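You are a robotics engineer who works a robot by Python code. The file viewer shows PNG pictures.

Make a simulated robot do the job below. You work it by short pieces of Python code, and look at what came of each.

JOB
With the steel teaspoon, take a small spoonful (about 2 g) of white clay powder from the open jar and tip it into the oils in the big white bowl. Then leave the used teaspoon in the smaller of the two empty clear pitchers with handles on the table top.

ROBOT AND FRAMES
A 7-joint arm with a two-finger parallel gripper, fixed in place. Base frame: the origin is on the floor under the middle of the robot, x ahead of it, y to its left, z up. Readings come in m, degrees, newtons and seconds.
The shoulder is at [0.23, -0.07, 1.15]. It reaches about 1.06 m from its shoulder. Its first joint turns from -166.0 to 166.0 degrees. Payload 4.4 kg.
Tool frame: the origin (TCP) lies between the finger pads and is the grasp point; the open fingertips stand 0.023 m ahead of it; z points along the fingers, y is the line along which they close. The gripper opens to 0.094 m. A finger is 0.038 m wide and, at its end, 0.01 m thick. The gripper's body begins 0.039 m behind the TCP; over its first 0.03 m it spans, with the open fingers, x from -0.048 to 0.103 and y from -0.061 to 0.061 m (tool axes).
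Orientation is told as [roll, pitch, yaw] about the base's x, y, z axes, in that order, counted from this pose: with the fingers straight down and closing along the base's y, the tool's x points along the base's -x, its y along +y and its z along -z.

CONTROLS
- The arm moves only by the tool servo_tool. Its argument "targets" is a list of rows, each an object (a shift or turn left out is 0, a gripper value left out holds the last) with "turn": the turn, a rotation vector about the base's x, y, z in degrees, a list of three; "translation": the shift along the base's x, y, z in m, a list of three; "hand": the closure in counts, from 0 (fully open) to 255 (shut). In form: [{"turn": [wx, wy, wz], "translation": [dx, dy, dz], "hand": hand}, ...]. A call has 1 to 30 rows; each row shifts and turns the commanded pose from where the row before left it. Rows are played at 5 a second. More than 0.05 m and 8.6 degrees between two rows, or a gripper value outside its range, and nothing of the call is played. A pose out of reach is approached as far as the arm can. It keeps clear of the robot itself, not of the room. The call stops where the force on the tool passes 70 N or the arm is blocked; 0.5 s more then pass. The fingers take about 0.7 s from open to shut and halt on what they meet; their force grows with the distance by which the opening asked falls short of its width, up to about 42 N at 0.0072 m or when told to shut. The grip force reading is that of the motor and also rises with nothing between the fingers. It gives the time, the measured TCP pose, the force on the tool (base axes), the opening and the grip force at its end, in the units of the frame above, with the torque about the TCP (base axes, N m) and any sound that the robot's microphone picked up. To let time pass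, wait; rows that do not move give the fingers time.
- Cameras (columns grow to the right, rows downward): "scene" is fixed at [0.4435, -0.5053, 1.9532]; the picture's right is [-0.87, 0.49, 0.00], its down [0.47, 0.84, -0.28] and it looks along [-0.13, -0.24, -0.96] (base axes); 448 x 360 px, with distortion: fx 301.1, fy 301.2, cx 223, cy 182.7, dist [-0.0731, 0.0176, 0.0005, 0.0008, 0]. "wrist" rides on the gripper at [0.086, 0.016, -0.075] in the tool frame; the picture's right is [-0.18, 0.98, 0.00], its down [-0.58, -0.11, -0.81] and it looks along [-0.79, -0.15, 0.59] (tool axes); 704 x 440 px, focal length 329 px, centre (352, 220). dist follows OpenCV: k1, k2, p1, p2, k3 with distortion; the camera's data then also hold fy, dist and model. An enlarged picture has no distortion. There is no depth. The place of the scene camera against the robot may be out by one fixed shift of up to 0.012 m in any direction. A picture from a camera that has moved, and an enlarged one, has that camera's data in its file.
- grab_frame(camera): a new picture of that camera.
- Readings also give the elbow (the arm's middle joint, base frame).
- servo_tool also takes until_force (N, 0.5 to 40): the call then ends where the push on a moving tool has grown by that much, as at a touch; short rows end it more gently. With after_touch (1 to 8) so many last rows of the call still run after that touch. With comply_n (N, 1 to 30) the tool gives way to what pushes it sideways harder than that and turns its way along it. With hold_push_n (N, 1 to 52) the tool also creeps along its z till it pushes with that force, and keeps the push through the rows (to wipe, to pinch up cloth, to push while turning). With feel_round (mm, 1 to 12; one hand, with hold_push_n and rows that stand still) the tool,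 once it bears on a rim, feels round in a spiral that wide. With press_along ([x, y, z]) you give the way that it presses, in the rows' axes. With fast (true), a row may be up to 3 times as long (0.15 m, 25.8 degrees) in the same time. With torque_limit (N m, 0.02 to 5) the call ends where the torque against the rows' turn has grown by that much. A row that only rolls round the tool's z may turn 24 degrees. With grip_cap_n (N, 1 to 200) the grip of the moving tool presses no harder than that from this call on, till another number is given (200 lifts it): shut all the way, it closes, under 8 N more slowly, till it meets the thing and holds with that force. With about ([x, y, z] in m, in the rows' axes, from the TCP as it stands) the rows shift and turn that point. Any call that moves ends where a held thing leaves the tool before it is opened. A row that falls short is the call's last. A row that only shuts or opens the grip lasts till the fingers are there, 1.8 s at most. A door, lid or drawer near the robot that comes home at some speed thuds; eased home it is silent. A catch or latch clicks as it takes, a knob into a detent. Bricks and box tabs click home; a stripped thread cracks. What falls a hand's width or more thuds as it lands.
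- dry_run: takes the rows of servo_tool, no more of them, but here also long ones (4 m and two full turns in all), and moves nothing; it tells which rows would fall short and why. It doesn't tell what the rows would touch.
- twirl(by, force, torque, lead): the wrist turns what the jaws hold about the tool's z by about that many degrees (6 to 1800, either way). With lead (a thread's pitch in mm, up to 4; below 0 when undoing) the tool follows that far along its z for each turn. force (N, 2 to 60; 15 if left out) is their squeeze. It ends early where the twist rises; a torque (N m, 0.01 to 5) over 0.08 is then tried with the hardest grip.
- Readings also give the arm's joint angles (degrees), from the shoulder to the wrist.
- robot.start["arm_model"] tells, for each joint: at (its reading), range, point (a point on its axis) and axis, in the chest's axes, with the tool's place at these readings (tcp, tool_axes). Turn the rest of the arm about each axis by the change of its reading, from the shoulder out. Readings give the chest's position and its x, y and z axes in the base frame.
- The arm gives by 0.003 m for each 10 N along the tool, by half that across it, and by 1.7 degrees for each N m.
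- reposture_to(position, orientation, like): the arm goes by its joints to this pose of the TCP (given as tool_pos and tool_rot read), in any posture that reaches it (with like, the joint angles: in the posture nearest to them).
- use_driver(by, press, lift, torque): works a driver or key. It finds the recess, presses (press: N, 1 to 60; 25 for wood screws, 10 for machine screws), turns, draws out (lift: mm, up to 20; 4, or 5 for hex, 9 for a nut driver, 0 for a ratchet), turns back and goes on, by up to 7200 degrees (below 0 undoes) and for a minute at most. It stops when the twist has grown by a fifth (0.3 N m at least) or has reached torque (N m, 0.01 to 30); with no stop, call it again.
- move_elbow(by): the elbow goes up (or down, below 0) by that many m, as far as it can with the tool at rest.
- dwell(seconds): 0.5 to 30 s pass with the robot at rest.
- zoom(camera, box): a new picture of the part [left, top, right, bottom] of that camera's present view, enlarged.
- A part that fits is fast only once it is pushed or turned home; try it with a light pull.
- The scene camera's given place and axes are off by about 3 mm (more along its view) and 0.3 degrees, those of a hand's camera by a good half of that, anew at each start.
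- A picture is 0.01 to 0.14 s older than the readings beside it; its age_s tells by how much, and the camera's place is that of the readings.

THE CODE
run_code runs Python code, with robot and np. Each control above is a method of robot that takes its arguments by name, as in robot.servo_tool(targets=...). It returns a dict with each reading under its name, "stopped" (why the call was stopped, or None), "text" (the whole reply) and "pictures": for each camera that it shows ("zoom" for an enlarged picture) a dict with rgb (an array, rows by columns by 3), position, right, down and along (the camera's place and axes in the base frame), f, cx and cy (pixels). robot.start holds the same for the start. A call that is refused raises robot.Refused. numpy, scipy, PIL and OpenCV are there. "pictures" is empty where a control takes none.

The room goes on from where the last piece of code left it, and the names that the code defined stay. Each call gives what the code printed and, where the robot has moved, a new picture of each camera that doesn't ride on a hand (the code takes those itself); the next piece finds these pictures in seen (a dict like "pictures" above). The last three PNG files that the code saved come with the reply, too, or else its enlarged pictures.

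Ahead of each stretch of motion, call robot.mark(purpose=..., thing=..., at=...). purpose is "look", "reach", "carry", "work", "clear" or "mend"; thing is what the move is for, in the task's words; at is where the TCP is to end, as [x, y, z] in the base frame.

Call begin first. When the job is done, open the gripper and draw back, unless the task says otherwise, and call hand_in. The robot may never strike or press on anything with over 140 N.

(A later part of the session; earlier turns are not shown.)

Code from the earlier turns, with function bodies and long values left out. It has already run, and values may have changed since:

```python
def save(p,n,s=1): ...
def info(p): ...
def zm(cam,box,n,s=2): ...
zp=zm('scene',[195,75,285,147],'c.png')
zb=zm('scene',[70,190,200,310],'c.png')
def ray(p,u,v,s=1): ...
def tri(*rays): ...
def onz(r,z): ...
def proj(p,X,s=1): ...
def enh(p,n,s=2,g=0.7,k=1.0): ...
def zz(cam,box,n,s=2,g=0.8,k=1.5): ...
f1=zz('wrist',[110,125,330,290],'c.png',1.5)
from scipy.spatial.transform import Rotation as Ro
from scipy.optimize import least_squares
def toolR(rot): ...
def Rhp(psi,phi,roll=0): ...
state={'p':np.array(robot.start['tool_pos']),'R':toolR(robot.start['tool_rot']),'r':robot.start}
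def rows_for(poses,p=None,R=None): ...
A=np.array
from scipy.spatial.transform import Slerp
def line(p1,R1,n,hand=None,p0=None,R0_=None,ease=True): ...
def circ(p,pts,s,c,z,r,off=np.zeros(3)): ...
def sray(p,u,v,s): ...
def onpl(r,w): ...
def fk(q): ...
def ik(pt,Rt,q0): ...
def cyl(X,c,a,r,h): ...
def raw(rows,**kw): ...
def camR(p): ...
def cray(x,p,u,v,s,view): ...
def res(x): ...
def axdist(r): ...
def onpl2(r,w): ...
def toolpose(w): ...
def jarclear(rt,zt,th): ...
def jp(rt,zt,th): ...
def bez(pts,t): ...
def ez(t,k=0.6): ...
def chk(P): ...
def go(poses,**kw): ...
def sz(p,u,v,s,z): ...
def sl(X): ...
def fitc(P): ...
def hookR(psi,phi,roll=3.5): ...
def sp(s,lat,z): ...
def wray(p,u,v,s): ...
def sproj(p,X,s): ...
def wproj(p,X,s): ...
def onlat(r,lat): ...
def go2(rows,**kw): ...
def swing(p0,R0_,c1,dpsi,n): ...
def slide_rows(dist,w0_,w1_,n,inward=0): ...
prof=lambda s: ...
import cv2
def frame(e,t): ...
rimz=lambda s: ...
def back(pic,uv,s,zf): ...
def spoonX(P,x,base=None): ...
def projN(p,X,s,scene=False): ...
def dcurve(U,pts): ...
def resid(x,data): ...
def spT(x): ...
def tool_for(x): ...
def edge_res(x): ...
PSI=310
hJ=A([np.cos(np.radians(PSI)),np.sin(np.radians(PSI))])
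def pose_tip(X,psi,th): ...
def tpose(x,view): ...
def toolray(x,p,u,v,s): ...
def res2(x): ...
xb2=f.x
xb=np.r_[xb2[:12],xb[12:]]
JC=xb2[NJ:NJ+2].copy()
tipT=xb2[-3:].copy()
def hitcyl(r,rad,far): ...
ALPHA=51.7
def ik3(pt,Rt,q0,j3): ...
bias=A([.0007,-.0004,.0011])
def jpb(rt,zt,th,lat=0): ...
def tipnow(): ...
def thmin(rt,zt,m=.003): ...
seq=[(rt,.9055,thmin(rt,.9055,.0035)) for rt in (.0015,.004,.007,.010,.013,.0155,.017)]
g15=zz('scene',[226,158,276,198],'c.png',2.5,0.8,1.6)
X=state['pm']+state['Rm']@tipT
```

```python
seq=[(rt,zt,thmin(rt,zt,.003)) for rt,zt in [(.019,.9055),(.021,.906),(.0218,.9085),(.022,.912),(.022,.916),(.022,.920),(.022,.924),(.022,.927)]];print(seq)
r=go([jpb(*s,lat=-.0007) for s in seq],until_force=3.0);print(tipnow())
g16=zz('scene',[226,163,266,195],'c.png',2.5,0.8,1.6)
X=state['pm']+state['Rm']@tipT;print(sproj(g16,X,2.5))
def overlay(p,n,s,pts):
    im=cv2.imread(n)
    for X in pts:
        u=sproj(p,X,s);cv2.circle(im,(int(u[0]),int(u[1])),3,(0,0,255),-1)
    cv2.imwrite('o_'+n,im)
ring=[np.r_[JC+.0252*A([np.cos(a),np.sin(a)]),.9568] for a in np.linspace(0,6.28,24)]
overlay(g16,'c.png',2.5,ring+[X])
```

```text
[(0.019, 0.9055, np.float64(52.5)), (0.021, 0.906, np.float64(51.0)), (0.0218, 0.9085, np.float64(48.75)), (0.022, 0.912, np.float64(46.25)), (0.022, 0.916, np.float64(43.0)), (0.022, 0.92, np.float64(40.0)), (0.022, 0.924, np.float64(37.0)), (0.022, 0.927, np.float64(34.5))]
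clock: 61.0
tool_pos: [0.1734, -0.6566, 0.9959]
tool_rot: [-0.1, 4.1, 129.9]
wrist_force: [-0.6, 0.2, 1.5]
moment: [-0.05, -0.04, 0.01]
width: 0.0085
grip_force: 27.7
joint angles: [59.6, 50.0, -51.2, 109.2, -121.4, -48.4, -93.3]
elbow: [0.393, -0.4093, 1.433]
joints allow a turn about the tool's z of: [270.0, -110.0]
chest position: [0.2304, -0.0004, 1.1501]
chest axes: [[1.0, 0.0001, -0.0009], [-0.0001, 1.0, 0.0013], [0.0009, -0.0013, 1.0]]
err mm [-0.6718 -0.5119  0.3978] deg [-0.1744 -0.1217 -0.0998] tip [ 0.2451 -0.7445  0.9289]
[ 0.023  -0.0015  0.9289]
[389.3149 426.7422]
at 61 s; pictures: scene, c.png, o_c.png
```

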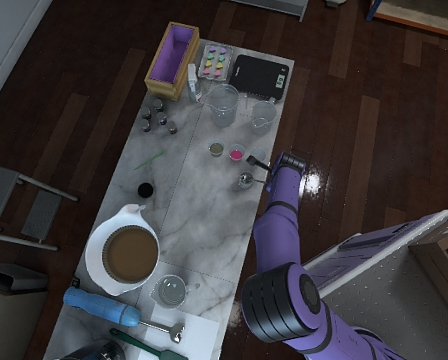

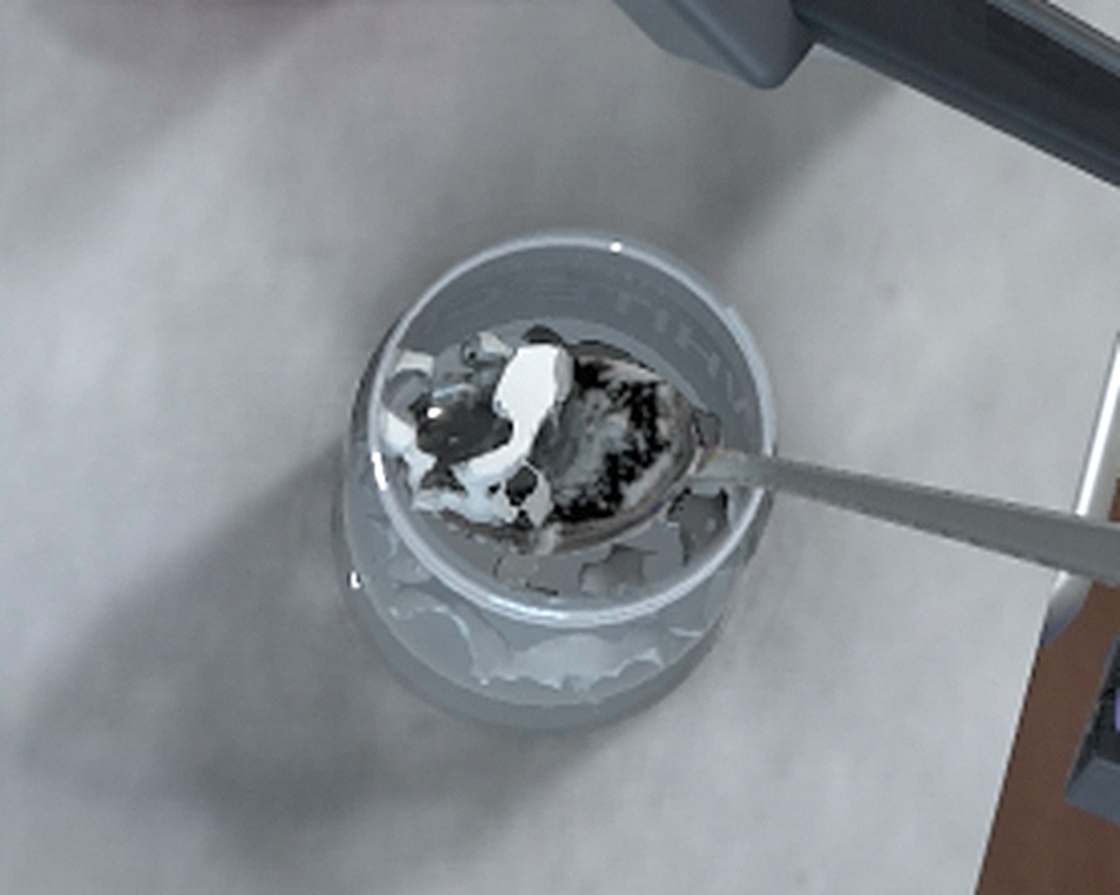

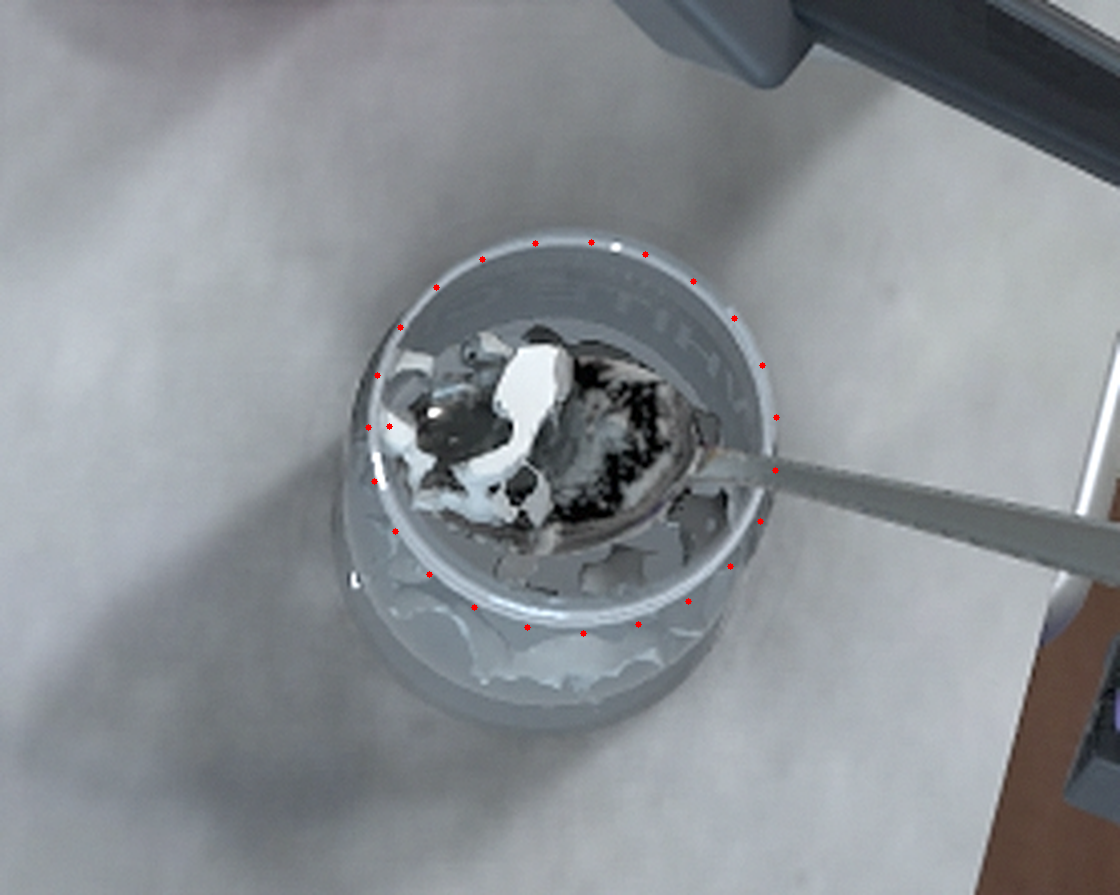

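```python
seq=[(rt,zt,thmin(rt,zt,.003)) for rt,zt in [(.0213,.931),(.0205,.936),(.020,.941),(.0197,.946),(.0197,.951),(.0197,.956),(.0197,.961),(.0197,.966)]]+[(.0197,.971,-5),(.0197,.974,-6)];print(seq)
print([np.round(jarclear(*s),4) for s in seq])
r=go([jpb(*s) for s in seq]);print(tipnow())
g17=zz('scene',[226,163,266,195],'c.png',2.5,0.8,1.6)
g18=zz('scene',[210,150,285,210],'b.png',2.5,1,1.3)
```

```text
[(0.0213, 0.931, np.float64(31.75)), (0.0205, 0.936, np.float64(27.75)), (0.02, 0.941, np.float64(24.5)), (0.0197, 0.946, np.float64(21.0)), (0.0197, 0.951, np.float64(14.75)), (0.0197, 0.956, np.float64(8.0)), (0.0197, 0.961, np.float64(3.5)), (0.0197, 0.966, np.float64(1.25)), (0.0197, 0.971, -5), (0.0197, 0.974, -6)]
[array([0.0032, 0.0032, 0.9303]), array([0.0031, 0.004 , 0.9351]), array([0.003 , 0.0045, 0.9397]), array([0.0031, 0.0032, 0.9443]), array([0.0031, 0.0031, 0.9481]), array([0.003 , 0.0031, 0.9508]), array([0.003 , 0.0046, 0.9539]), array([0.0031, 0.0088, 0.958 ]), array([0.    , 0.0127, 0.9501]), array([0.    , 0.015 , 0.9507])]
clock: 64.1
tool_pos: [0.1593, -0.6411, 0.9528]
tool_rot: [0.2, 44.5, 130.2]
wrist_force: [0.3, 0.7, -0.1]
moment: [0.01, 0.02, -0.01]
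width: 0.0085
grip_force: 27.9
joint angles: [83.1, 47.0, -29.8, 121.8, -70.8, -56.8, -150.2]
elbow: [0.2519, -0.4353, 1.4413]
joints allow a turn about the tool's z of: [360.0, -60.0]
chest position: [0.2302, -0.0004, 1.1501]
chest axes: [[1.0, 0.0, -0.0007], [0.0, 1.0, 0.0013], [0.0007, -0.0013, 1.0]]
err mm [-2.0384 -0.2928 -0.8074] deg [-0.1959 -0.1123 -0.039 ] tip [ 0.2427 -0.7417  0.9748]
[ 0.0193 -0.0015  0.9748]
at 64 s; pictures: scene, c.png, b.png
```

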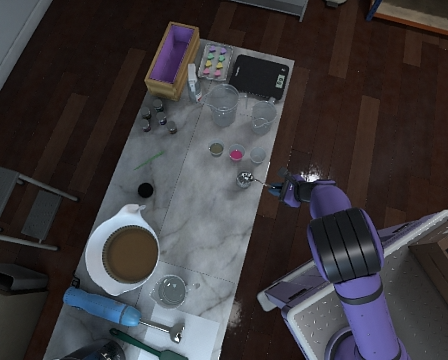

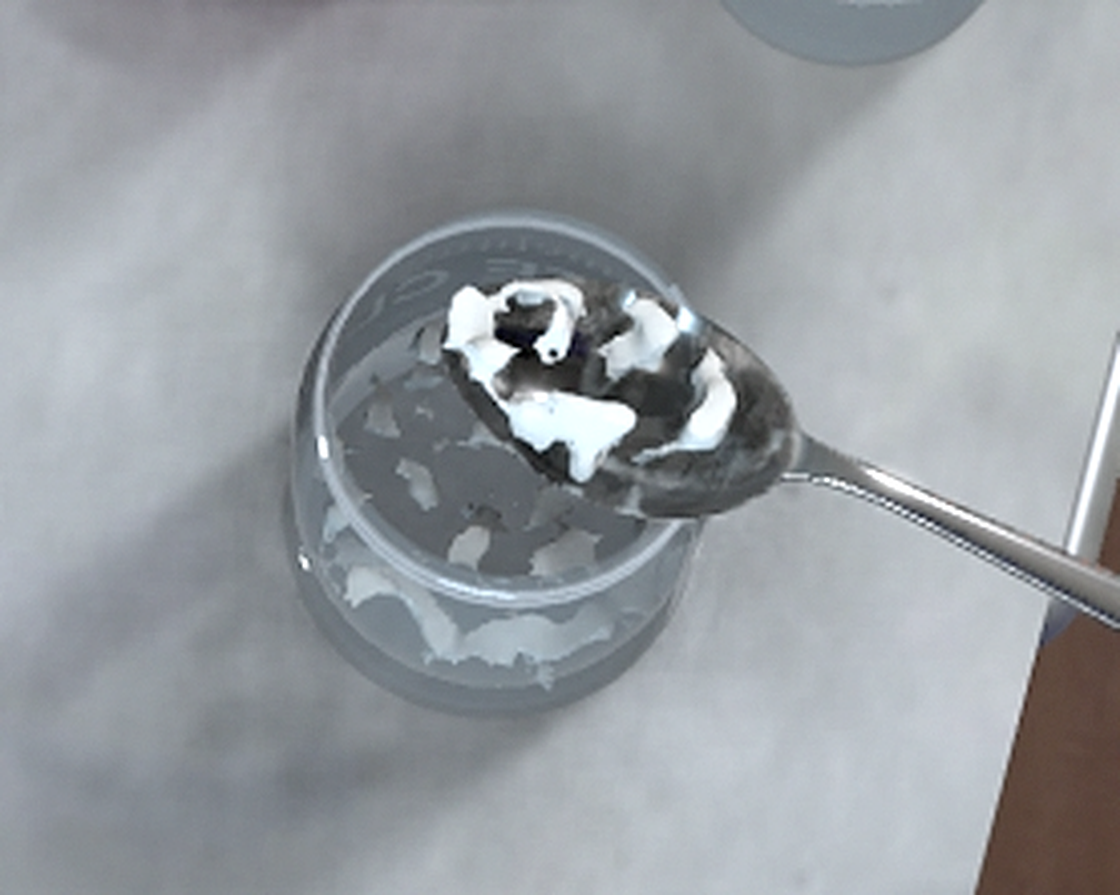

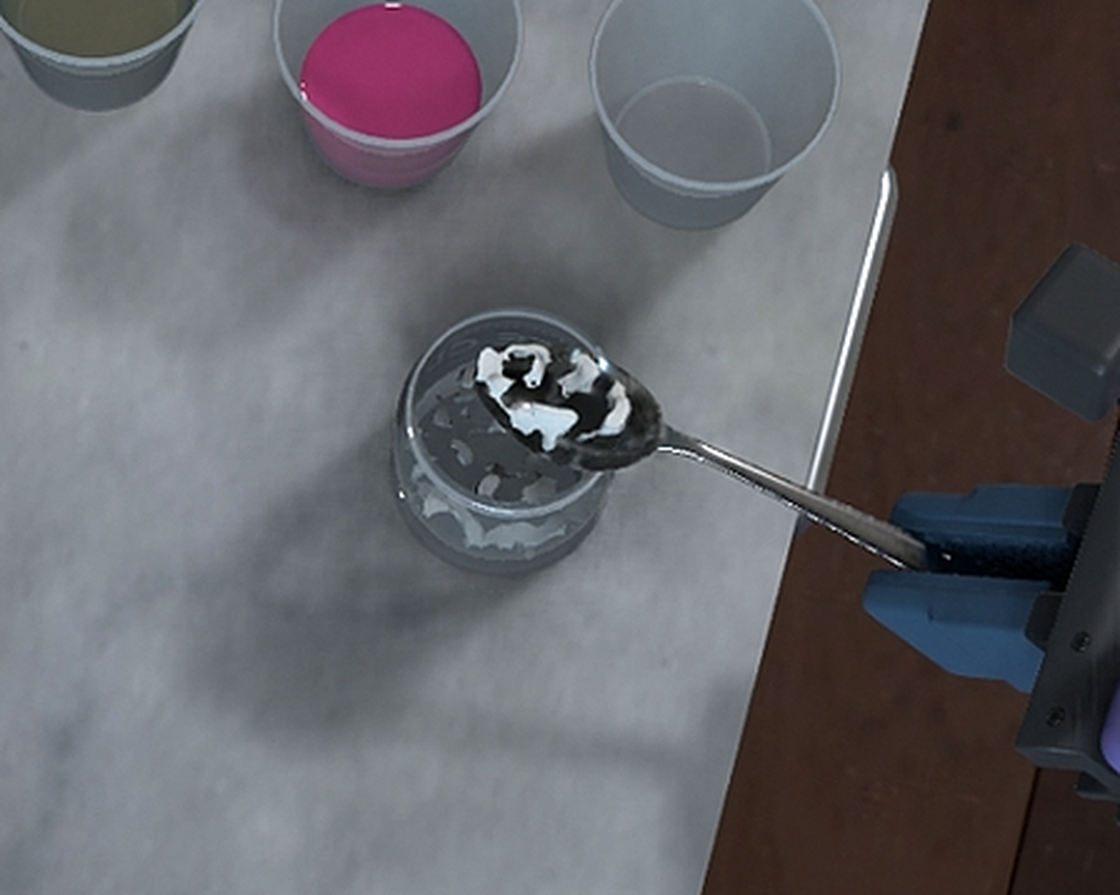

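```python
rimn=[(520,208),(620,232),(420,232),(345,305),(314,410),(345,520),(430,590),(530,606),(630,578),(690,520)]
basen=[(490,716),(400,697),(320,632),(580,693),(640,645)]
cr_=fitc([sz(g17,*uv,2.5,.9568) for uv in rimn]);cb_=fitc([sz(g17,*uv,2.5,.9014) for uv in basen])
f=least_squares(lambda c:[np.hypot(*(sz(g17,*uv,2.5,.9014)[:2]-c))-.0254 for uv in basen],JC);print('rim',cr_,'base',cb_,f.x,'old',JC)
rim0=[(572,227),(680,255),(460,262),(390,345),(368,440),(400,545),(480,608),(580,628),(690,590),(760,500)]
print('before',fitc([sz(g16,*uv,2.5,.9568) for uv in rim0]))
d=cr_[:2]-JC;print('along',d@hJ,'lat',d@A([-hJ[1],hJ[0]]))
print('clear now',jarclear(tipnow()[0]-d@hJ,tipnow()[2],-6))
p=robot.zoom(camera='scene',box=[239,169,257,184])['pictures']['zoom'];enh(p,'a.png',2.5,1,1.0);enh(p,'b.png',2.5,.5,1.0)
t12=zz('wrist',[260,0,440,260],'c.png',2,0.9,1.4)
```

```text
rim [ 0.2353 -0.7324  0.0256] base [ 0.2356 -0.7339  0.0258] [ 0.2358 -0.7335] old [ 0.2315 -0.7259]
before [ 0.231  -0.7271  0.0254]
along 0.007441946912770062 lat -0.0012276748372178179
clear now (np.float64(0.0), np.float64(0.020261071029777925), np.float64(0.951509564099498))
at 64 s; pictures: a.png, b.png, c.png
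```

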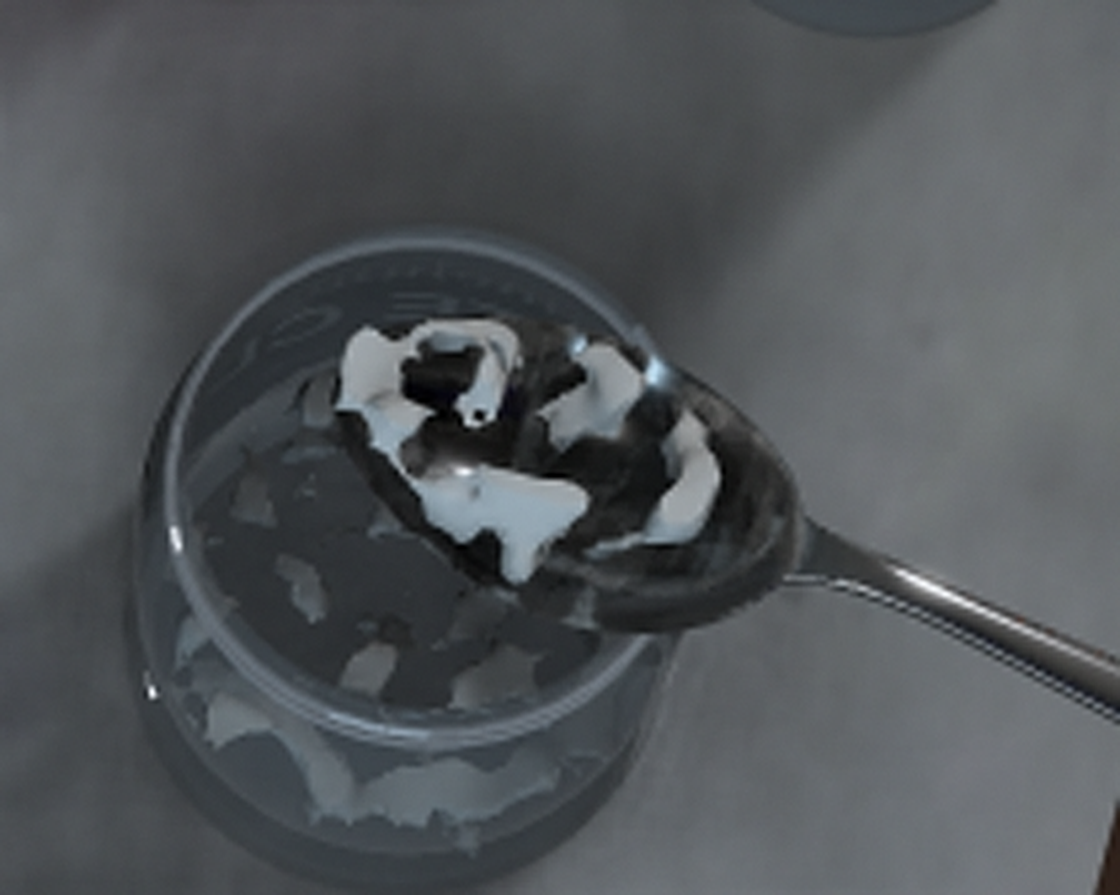

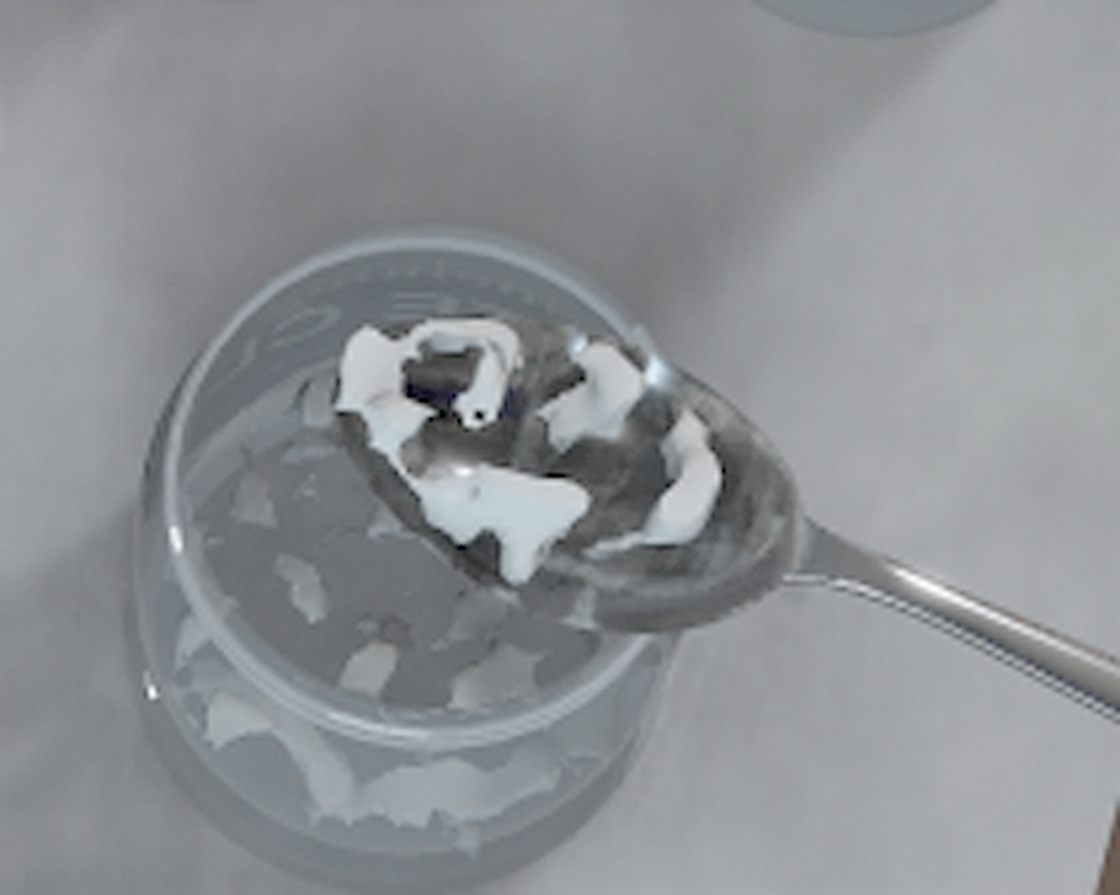

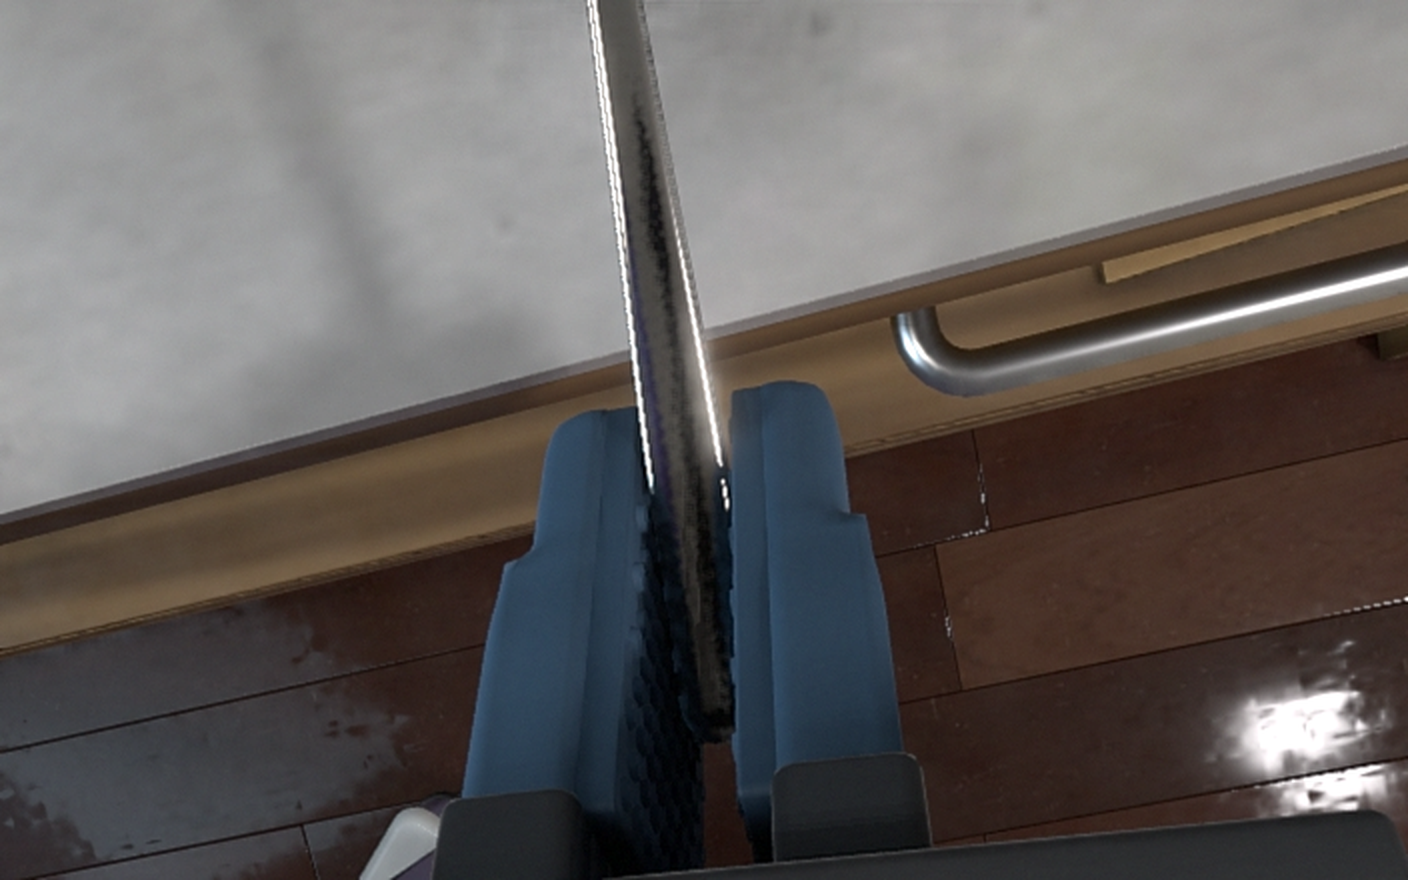

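```python
JC0=JC.copy();JC=A([.2356,-.7328])
pa,Ra=state['p'],state['R'];Pb=A([.325,-.628,1.005]);Rb_=Rhp(305,ALPHA-4)
N=10;P=[]
for i,(_,R,_) in enumerate(line(Pb,Rb_,N)):
    P.append((bez([pa,pa+A([.005,0,.035]),Pb+A([-.07,0,-.003]),Pb],ez((i+1)/N,.9)),R,255))
rows=chk(P);print(robot.dry_run(targets=rows)['text'])
robot.mark(purpose='carry',thing='spoonful of white clay powder to the big white bowl',at=[0.64,-0.58,1.07])
r=go(P);S18=dict(state);w13=state['w'];enh(w13,'a.png',1.5,.8,1.3)
u=wproj(w13,np.r_[JC,.925],1);print(u)
j9=zz('wrist',[int(u[0]-85),max(0,int(u[1]-70)),int(u[0]+85),int(u[1]+60)],'b.png',2,0.9,1.6)
u=sproj(seen['scene'],state['pm']+state['Rm']@tipT,1);print(u)
g19=zz('scene',[int(u[0]-14),int(u[1]-14),int(u[0]+26),int(u[1]+18)],'c.png',2.5,0.8,1.3)
```

```text
10 rows; max step 0.029599501938820216 0.6677312053568324
every row is in reach
clock: 66.3
tool_pos: [0.3241, -0.6245, 1.0015]
tool_rot: [0.1, 42.5, 125.2]
wrist_force: [0.6, 0.0, -1.2]
moment: [0.02, 0.04, 0.02]
width: 0.0085
grip_force: 28.1
joint angles: [64.0, 36.7, -27.2, 129.0, -55.7, -40.9, -144.8]
elbow: [0.3472, -0.3549, 1.5002]
joints allow a turn about the tool's z of: [360.0, -90.0]
chest position: [0.2305, -0.0002, 1.1501]
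chest axes: [[1.0, -0.0001, -0.001], [0.0001, 1.0, 0.0011], [0.001, -0.0011, 1.0]]
err mm [-2.319   1.5981 -1.2347] deg [-0.3457 -0.1299  0.154 ] tip [ 0.3982 -0.7328  1.0206]
[614.5843  77.7275]
[201.4412 195.4523]
at 66 s; pictures: scene, a.png, b.png, c.png
```

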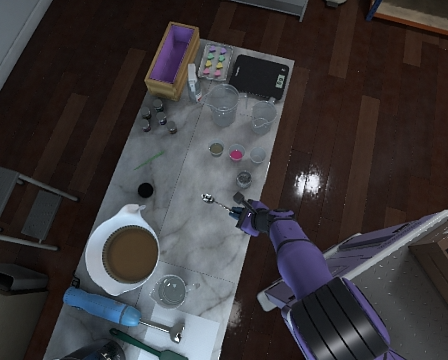

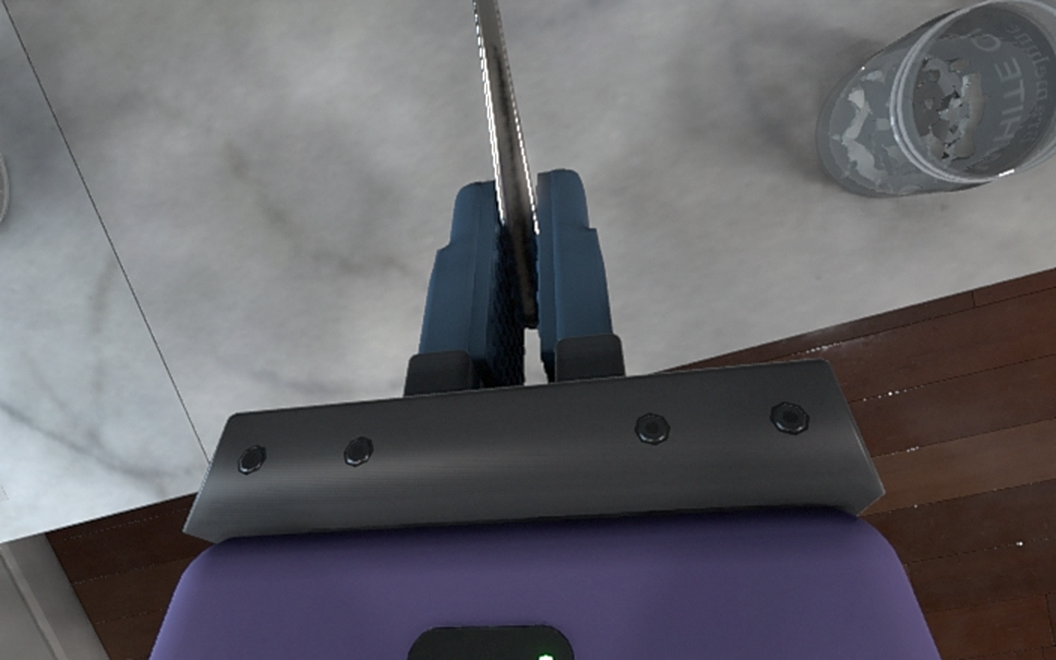

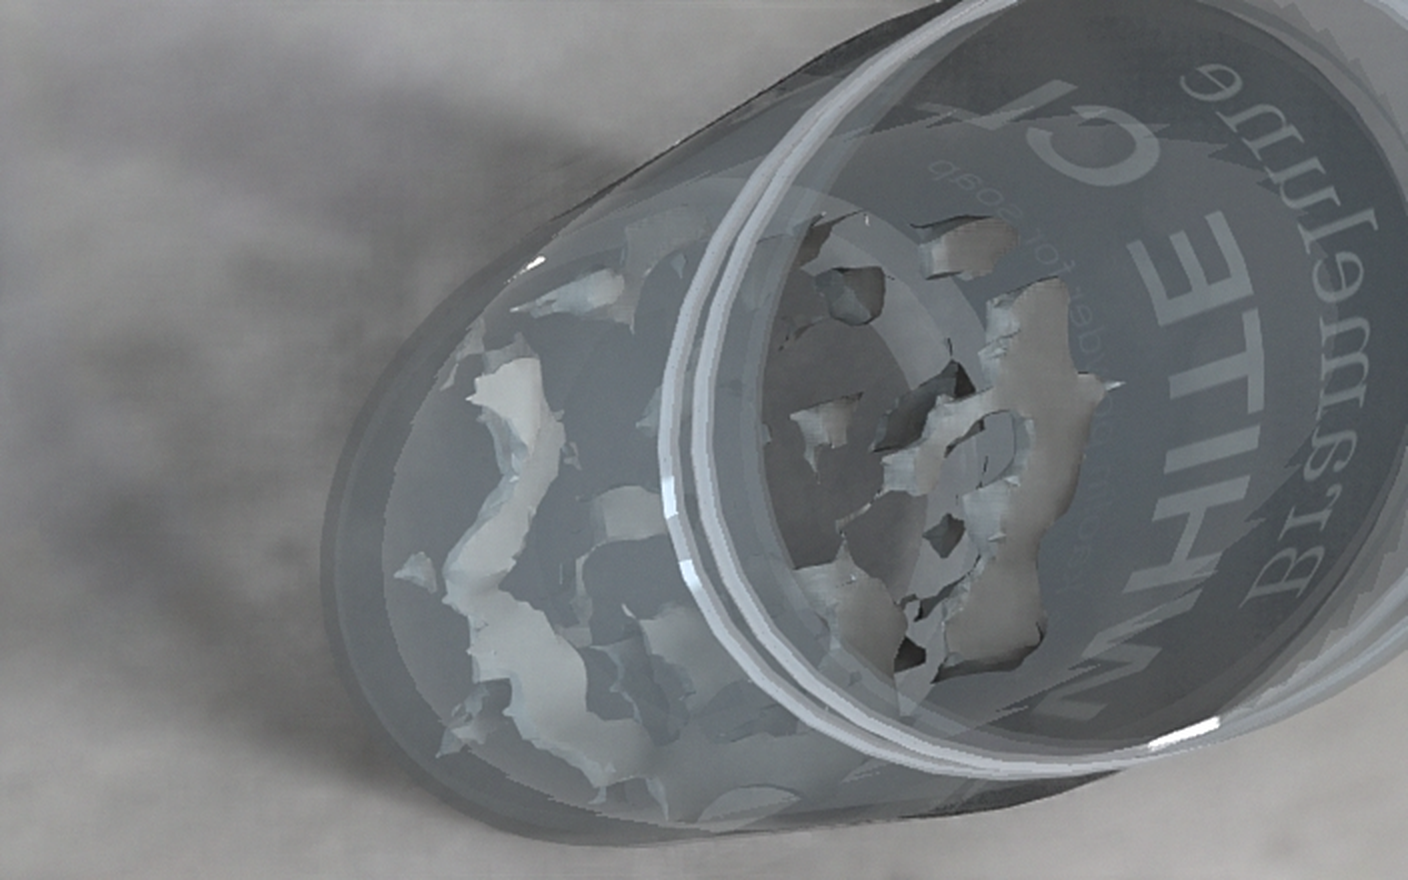

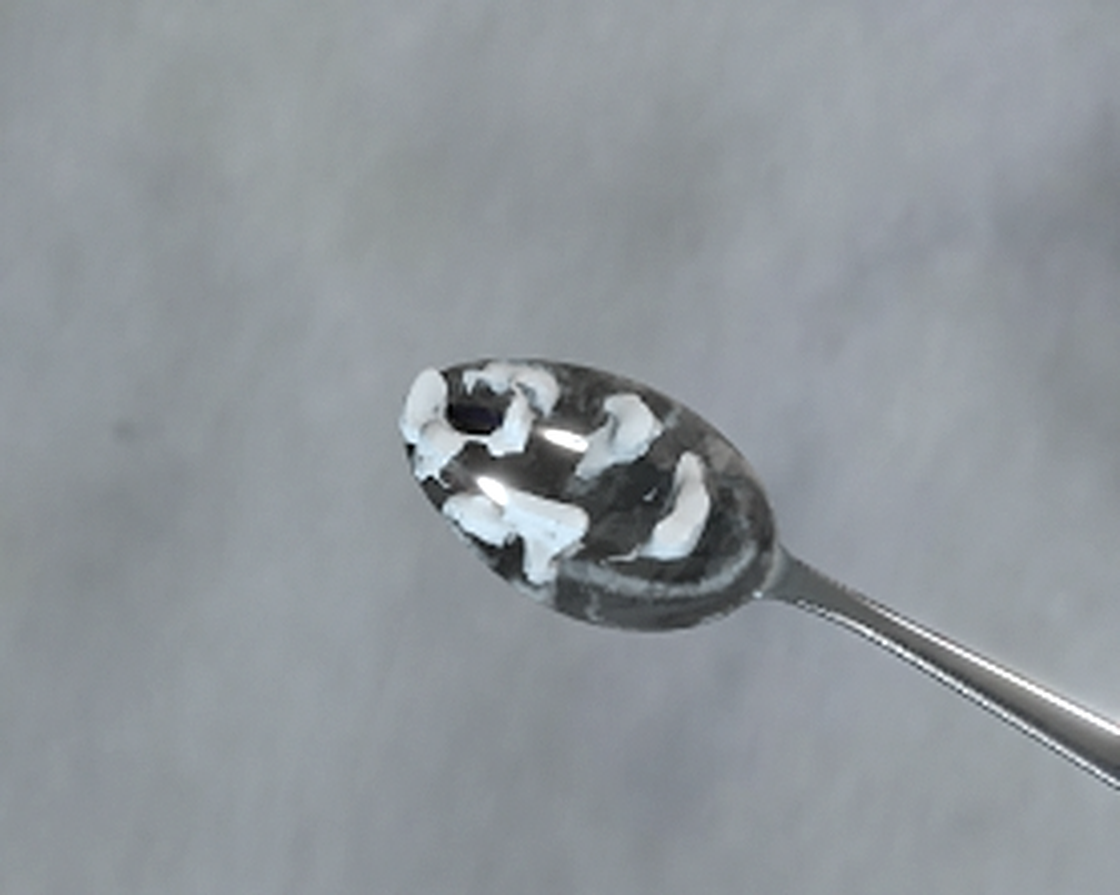

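```python
rs=[(160,390),(175,305),(225,230),(290,180),(540,205),(585,275),(602,370),(580,460),(510,545),(440,585),(175,480),(215,545)]
rw=[(663,437),(720,449),(780,477),(825,515)]
def rb(x): return np.r_[[np.hypot(*(onz(cray(xb2,zb,*uv,2,'s'),x[2])[:2]-x[:2]))-x[3] for uv in rs],[np.hypot(*(onz(cray(xb2,f1,*uv,1.5,0),x[2])[:2]-x[:2]))-x[3] for uv in rw]]*1e3
f=least_squares(rb,[.69,-.69,1.03,.11]);print('bowl rim',f.x,np.round(f.fun,1));BC=f.x[:2].copy();BZ=f.x[2];BR=f.x[3]
os_=[(258,390),(275,300),(330,240),(440,204),(520,222),(280,475),(340,530),(420,551)]
for z in(.93,.945,.96,.975): print('oil',z,fitc([sz(zb,*uv,2,z) for uv in os_]),fitc([onz(cray(xb2,f1,*uv,1.5,0),z) for uv in[(655,497),(690,499),(730,497),(775,487)]]+[sz(zb,*uv,2,z) for uv in os_]))
pr=[(560,375),(575,320),(620,275),(690,257),(760,280),(800,325),(814,385),(795,445),(750,475)]
pb_=[(566,510),(585,560),(650,587),(715,560),(732,510),(650,430),(590,455),(710,455)]
print('pitcher base',fitc([sz(zp,*uv,2,.902) for uv in pb_]))
for z in(.99,1.0,1.01): print('rim',z,fitc([sz(zp,*uv,2,z) for uv in pr]))
print('big base',fitc([sz(zp,*uv,2,.902) for uv in [(186,415),(388,415),(290,325),(290,507)]]))
for z in(1.02,1.03,1.04): print('big rim',z,fitc([sz(zp,*uv,2,z) for uv in [(300,92),(400,135),(441,220),(410,305),(330,352),(250,358),(190,130)]]))
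print('small handle',sz(zp,770,225,2,1.0),'spout',sz(zp,592,525,2,1.0))
ob0=zz('scene',[70,190,200,310],'c.png',2,1,1.2)
```

```text
bowl rim [ 0.6898 -0.6889  1.0355  0.1125] [-0.6  1.1 -0.1 -0.6  0.  -0.7  0.6  1.4 -0.4 -1.  -0.1  1.  -1.1  1.6
  0.4 -1.3]
oil 0.93 [ 0.6958 -0.6964  0.0963] [ 0.706  -0.6995  0.0979]
oil 0.945 [ 0.6922 -0.6935  0.0949] [ 0.6939 -0.6938  0.0954]
oil 0.96 [ 0.6885 -0.6907  0.0935] [ 0.6828 -0.6893  0.0925]
oil 0.975 [ 0.6848 -0.6879  0.0921] [ 0.6733 -0.6871  0.0889]
pitcher base [ 0.0653 -0.8941  0.0332]
rim 0.99 [ 0.057  -0.9012  0.0463]
rim 1.0 [ 0.061  -0.897   0.0458]
rim 1.01 [ 0.0651 -0.8929  0.0454]
big base [ 0.1693 -0.9982  0.0398]
big rim 1.02 [ 0.1629 -1.008   0.0537]
big rim 1.03 [ 0.1659 -1.0026  0.0531]
big rim 1.04 [ 0.169  -0.9972  0.0525]
small handle [ 0.004  -0.9337  1.    ] spout [ 0.122 -0.862  1.   ]
at 66 s; pictures: c.png
```

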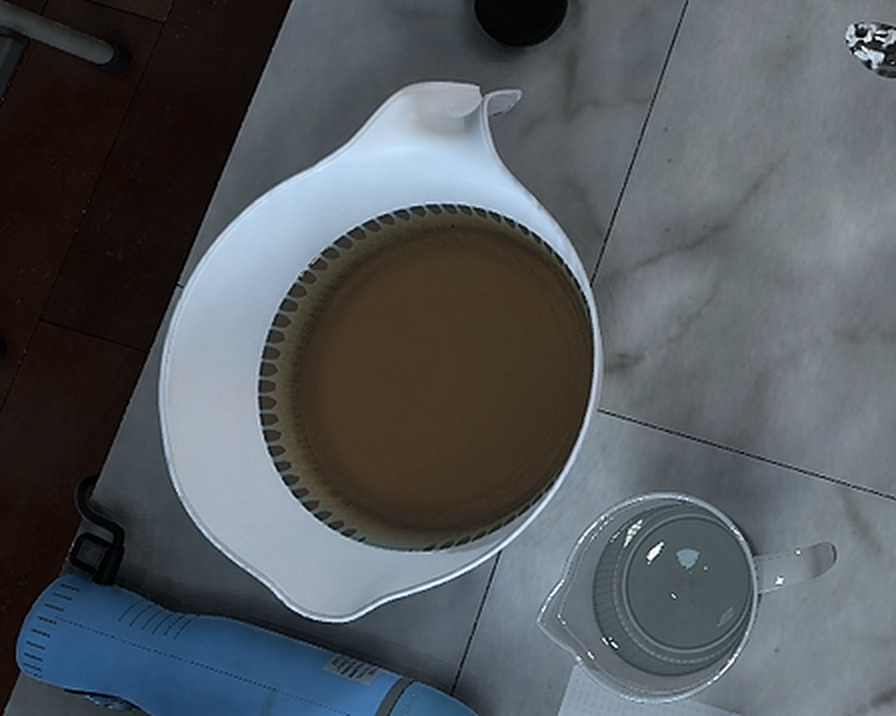

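```python
q=A(state['r']['joint angles'])
def sim(P,q):
    out=[]
    for p,R,*_ in P: q=ik(p,R,q);out.append(np.round(q))
    return A(out).astype(int)
def carry(ps,th=-4,N=14,ahead=.02):
    hh=A([np.cos(np.radians(ps)),np.sin(np.radians(ps))]);Pb,Rb_=pose_tip(np.r_[BC+hh*ahead,1.098],ps,th);pa=state['p']
    return [(bez([pa,pa+A([.06,.005,.06]),Pb+A([-.09,-.005,.005]),Pb],ez((i+1)/N,.9)),R,255) for i,(_,R,_) in enumerate(line(Pb,Rb_,N))]
def tipping(P0,ps1,th1,N=14):
    X0=P0[0]+P0[1]@tipT;X1=np.r_[BC,1.015];R1=Rhp(ps1,ALPHA+th1);s_=Slerp([0,1],Ro.from_matrix([P0[1],R1]));out=[]
    for i in range(1,N+1):
        t=ez(i/N,.4);R=s_(t).as_matrix();out.append((X0+(X1-X0)*min(1,t*1.4)-R@tipT,R,255))
    return out
for ps in (300,285,270):
    P=carry(ps);Q=sim(P,q);T_=tipping(P[-1],245,92,16);Q2=sim(T_,Q[-1].astype(float));print(ps,Q[3::2],Q2[1::3])
    print(robot.dry_run(targets=rows_for(P+T_))['text'])
```

```text
300 [[  59   32  -26  128  -54  -33 -140]
 [  53   29  -24  127  -50  -26 -138]
 [  45   29  -23  124  -43  -19 -137]
 [  37   30  -24  120  -37  -14 -135]
 [  33   32  -24  116  -34  -10 -134]
 [  31   33  -25  115  -33   -9 -133]] [[  47   30   -4  111  -31    6 -135]
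 [  64   32   17  102  -14   29 -144]
 [  69   39   23   88   -1   53 -143]
 [  71   49   25   71    8   75 -136]
 [  71   59   27   52   17   94 -125]]
every row is in reach
285 [[  57   32  -26  129  -49  -31 -141]
 [  48   30  -27  128  -40  -23 -139]
 [  35   30  -30  124  -29  -15 -138]
 [  24   33  -34  119  -21   -8 -135]
 [  18   37  -37  114  -17   -2 -132]
 [  16   38  -38  111  -15    0 -130]] [[  26   34  -25  108  -12   11 -133]
 [  41   33   -9   99    1   32 -142]
 [  51   38   -1   85   14   55 -145]
 [  58   47    3   70   23   78 -141]
 [  63   57    6   52   31   97 -131]]
every row is in reach
270 [[  55   32  -27  129  -44  -30 -141]
 [  42   31  -30  128  -31  -20 -140]
 [  25   33  -38  122  -18  -10 -136]
 [  14   39  -43  115  -10    0 -130]
 [   8   43  -46  108   -7    9 -125]
 [   6   46  -48  105   -5   13 -122]] [[  14   41  -39  102   -2   21 -126]
 [  28   38  -25   94    9   38 -136]
 [  40   41  -16   82   21   60 -141]
 [  50   48  -10   68   31   81 -140]
 [  58   58   -5   51   40  100 -133]]
every row is in reach
at 66 s; pictures: scene
```

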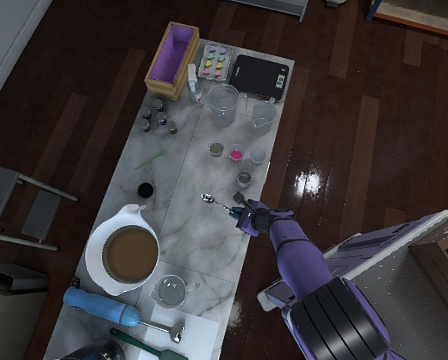

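```python
P=carry(290,N=16)
HP=A([[-.019,y,.023] for y in(-.015,.015)]+[[.019,0,.023],[-.048,0,-.039],[-.02,.05,-.039],[-.02,-.05,-.039],[.02,.05,-.039],[.02,-.05,-.039],[.103,.016,-.06],[.07,.016,-.06]]+[list(tipT*t+A([0,0,0])) for t in(.3,.6,.8,1)])
def bowlclear(p,R):
    X=p+HP@R.T;X[-4:,2]-=.009;rad=np.hypot(*(X[:,:2]-BC).T);d1=np.hypot(rad-BR,np.maximum(X[:,2]-BZ,0))
    r2=np.hypot(*(X[:,:2]-A([.61,-.517])).T);d2=np.hypot(np.maximum(r2-.075,0),np.maximum(X[:,2]-1.013,0))
    return round(min(d1.min(),d2.min()),3)
print([bowlclear(p,R) for p,R,_ in P]);rows=chk(P)
robot.mark(purpose='carry',thing='spoonful of white clay powder to the big white bowl',at=[float(v) for v in P[-1][0]])
assert min(bowlclear(p,R) for p,R,_ in P)>.012
r=go(P);S19=dict(state);enh(state['w'],'a.png',1.5,.8,1.3)
g20=zz('scene',[70,190,200,310],'b.png',2,1,1.2)
u=sproj(seen['scene'],state['pm']+state['Rm']@tipT,1);print(u)
g21=zz('scene',[int(u[0]-10),int(u[1]-10),int(u[0]+30),int(u[1]+22)],'c.png',2.5,0.8,1.3)
```

```text
[np.float64(0.179), np.float64(0.173), np.float64(0.163), np.float64(0.148), np.float64(0.129), np.float64(0.106), np.float64(0.081), np.float64(0.058), np.float64(0.046), np.float64(0.039), np.float64(0.034), np.float64(0.023), np.float64(0.018), np.float64(0.017), np.float64(0.017), np.float64(0.017)]
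16 rows; max step 0.035126741812191324 1.1682128906250067
clock: 69.9
tool_pos: [0.6515, -0.5827, 1.0815]
tool_rot: [-0.2, 42.7, 109.7]
wrist_force: [-0.7, -0.1, -1.0]
moment: [0.02, 0.02, -0.01]
width: 0.0085
grip_force: 28.5
joint angles: [18.8, 36.4, -35.7, 113.7, -19.0, -4.2, -131.8]
elbow: [0.5113, -0.1911, 1.5055]
joints allow a turn about the tool's z of: [360.0, -140.0]
chest position: [0.2321, -0.0011, 1.1495]
chest axes: [[1.0, 0.0, -0.0013], [0.0, 1.0, 0.0008], [0.0013, -0.0008, 1.0]]
err mm [-2.6893  0.6936 -0.0853] deg [-0.4727 -0.2732 -0.1717] tip [ 0.6935 -0.707   1.0991]
[109.453 247.26 ]
at 70 s; pictures: scene, a.png, b.png, c.png
```

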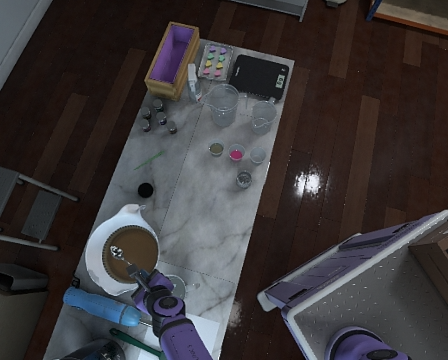

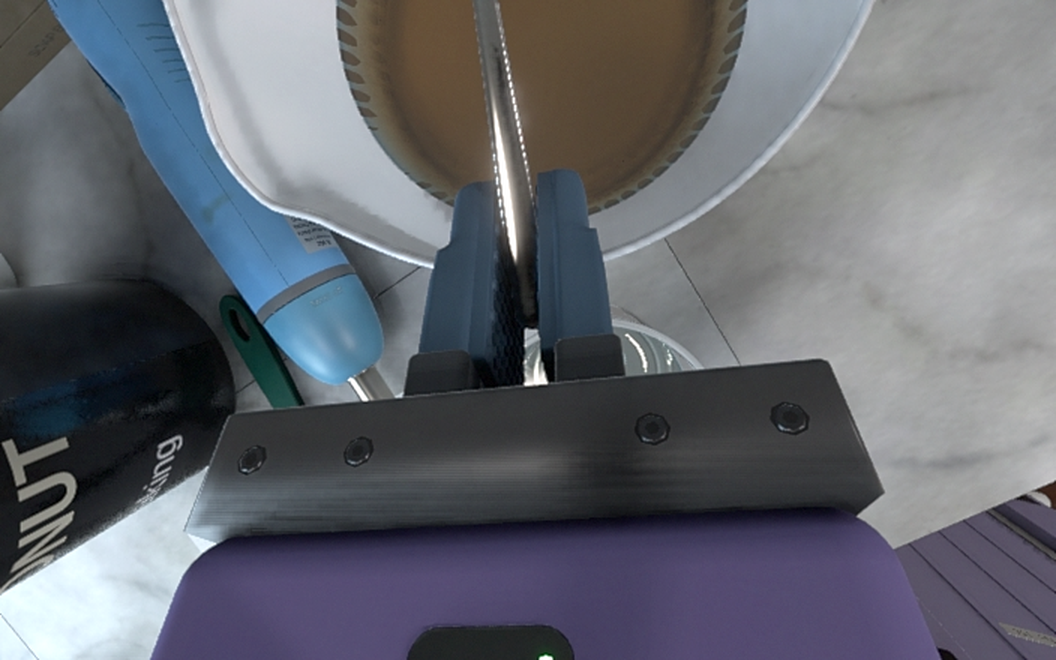

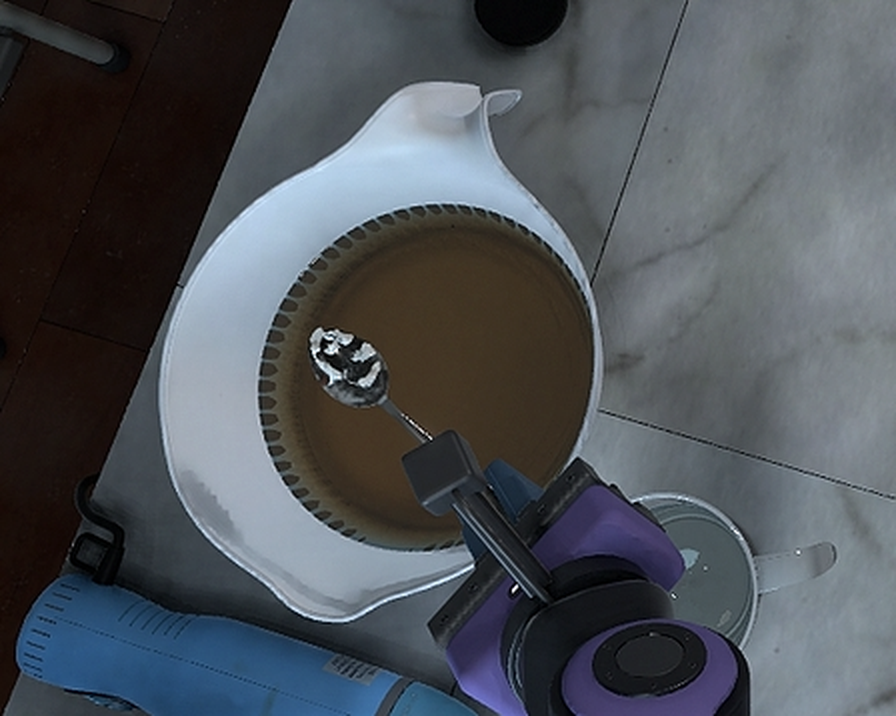

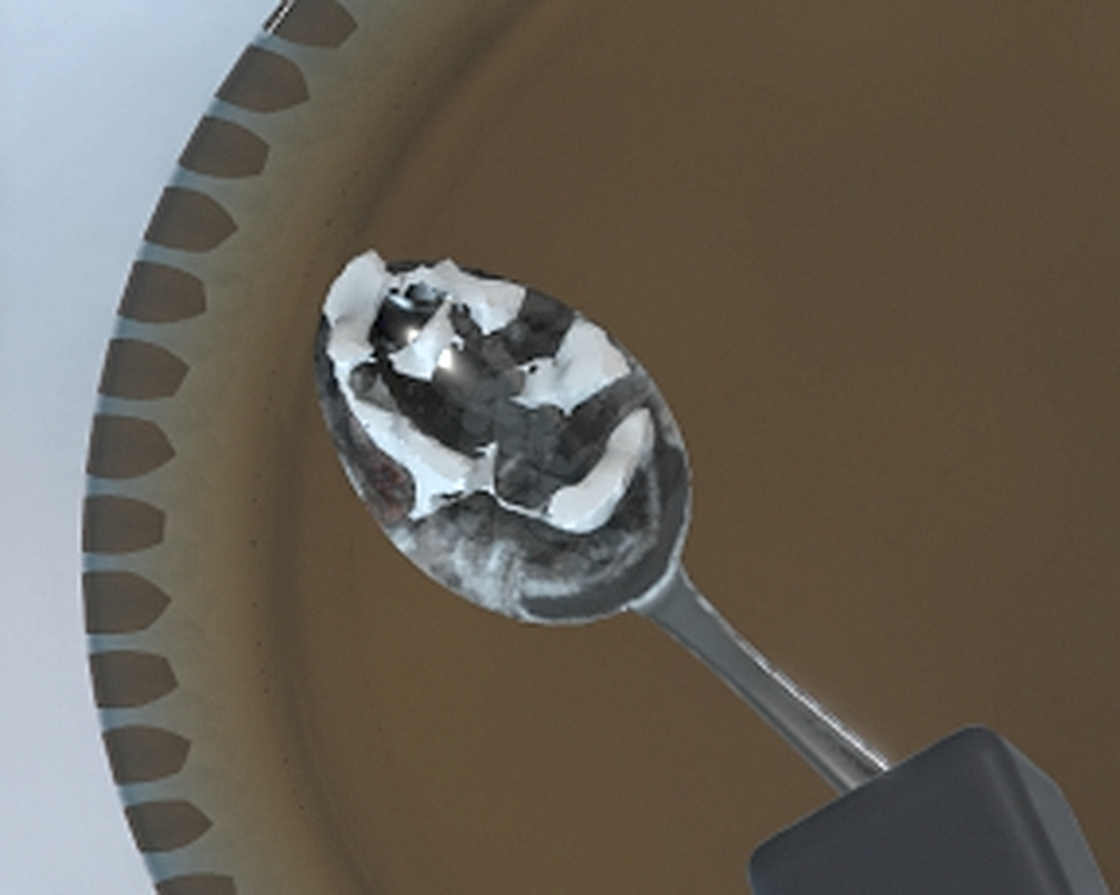

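```python
ims=[]
for k in range(1):
    p=robot.zoom(camera='scene',box=[108,244,128,261])['pictures']['zoom'];ims.append(p['rgb'].astype(float))
g22=p;enh(p,'a.png',2.5,.6,1.6)
# spoon frame in the tool
def spoonframe(S):
    R=S['Rm']@Ro.from_rotvec([0,np.radians(ALPHA),0]).as_matrix();return S['pm']+S['Rm']@tipT,R  # z along spoon, x up
def inspoon(S,pic,uv,s,tipuv):
    X,R=spoonframe(S);o,d=cray(xb,pic,*uv,s,'s');o2,d2=cray(xb,pic,*tipuv,s,'s');sh=X-(o2+d2*((X-o2)@d2));return R.T@(o+sh-X),R.T@d
def neckuv(S,pic,s):
    X,R=spoonframe(S);return sproj(pic,X,s),sproj(pic,X+R@A([.0035,0,-.0462]),s)
print(neckuv(S18,g19,2.5),neckuv(S19,g21,2.5))
def inspoon2(S,pic,uv,s,nuv):
    X,R=spoonframe(S);Nn=X+R@A([.0035,0,-.0462]);o,d=cray(xb,pic,*uv,s,'s');o2,d2=cray(xb,pic,*nuv,s,'s');sh=Nn-(o2+d2*((Nn-o2)@d2));return R.T@(o+sh-X),R.T@d
for n,a,b in [('tip patch',(425,400),(355,288)),('rear crescent',(685,510),(612,478)),('mid right',(625,425),(585,360)),('left big',(535,522),(430,455)),('hook',(510,430),(430,350))]:
    ra,rb_=inspoon2(S18,g19,a,2.5,(773,572)),inspoon2(S19,g21,b,2.5,(656,588));X,e=tri(ra,rb_);print(n,X,e[0])
print(ra[1],rb_[1])
```

```text
(array([406.7899, 404.9195]), array([773.1209, 578.8745])) (array([344.3725, 267.9671]), array([656.9653, 573.5266]))
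tip patch [ 0.0014  0.0006 -0.0019] 0.00023239000235745027
rear crescent [-0.0041  0.0033 -0.0337] 6.153539012000497e-05
mid right [-0.0058  0.0095 -0.0229] 0.0002118970160193408
left big [ 0.0005 -0.0063 -0.0193] 0.00017145887654732746
hook [ 0.0028  0.0015 -0.0122] 0.00013433127982973123
[-0.9805  0.1801  0.079 ] [-0.9603 -0.1792  0.2136]
at 70 s; pictures: a.png
```

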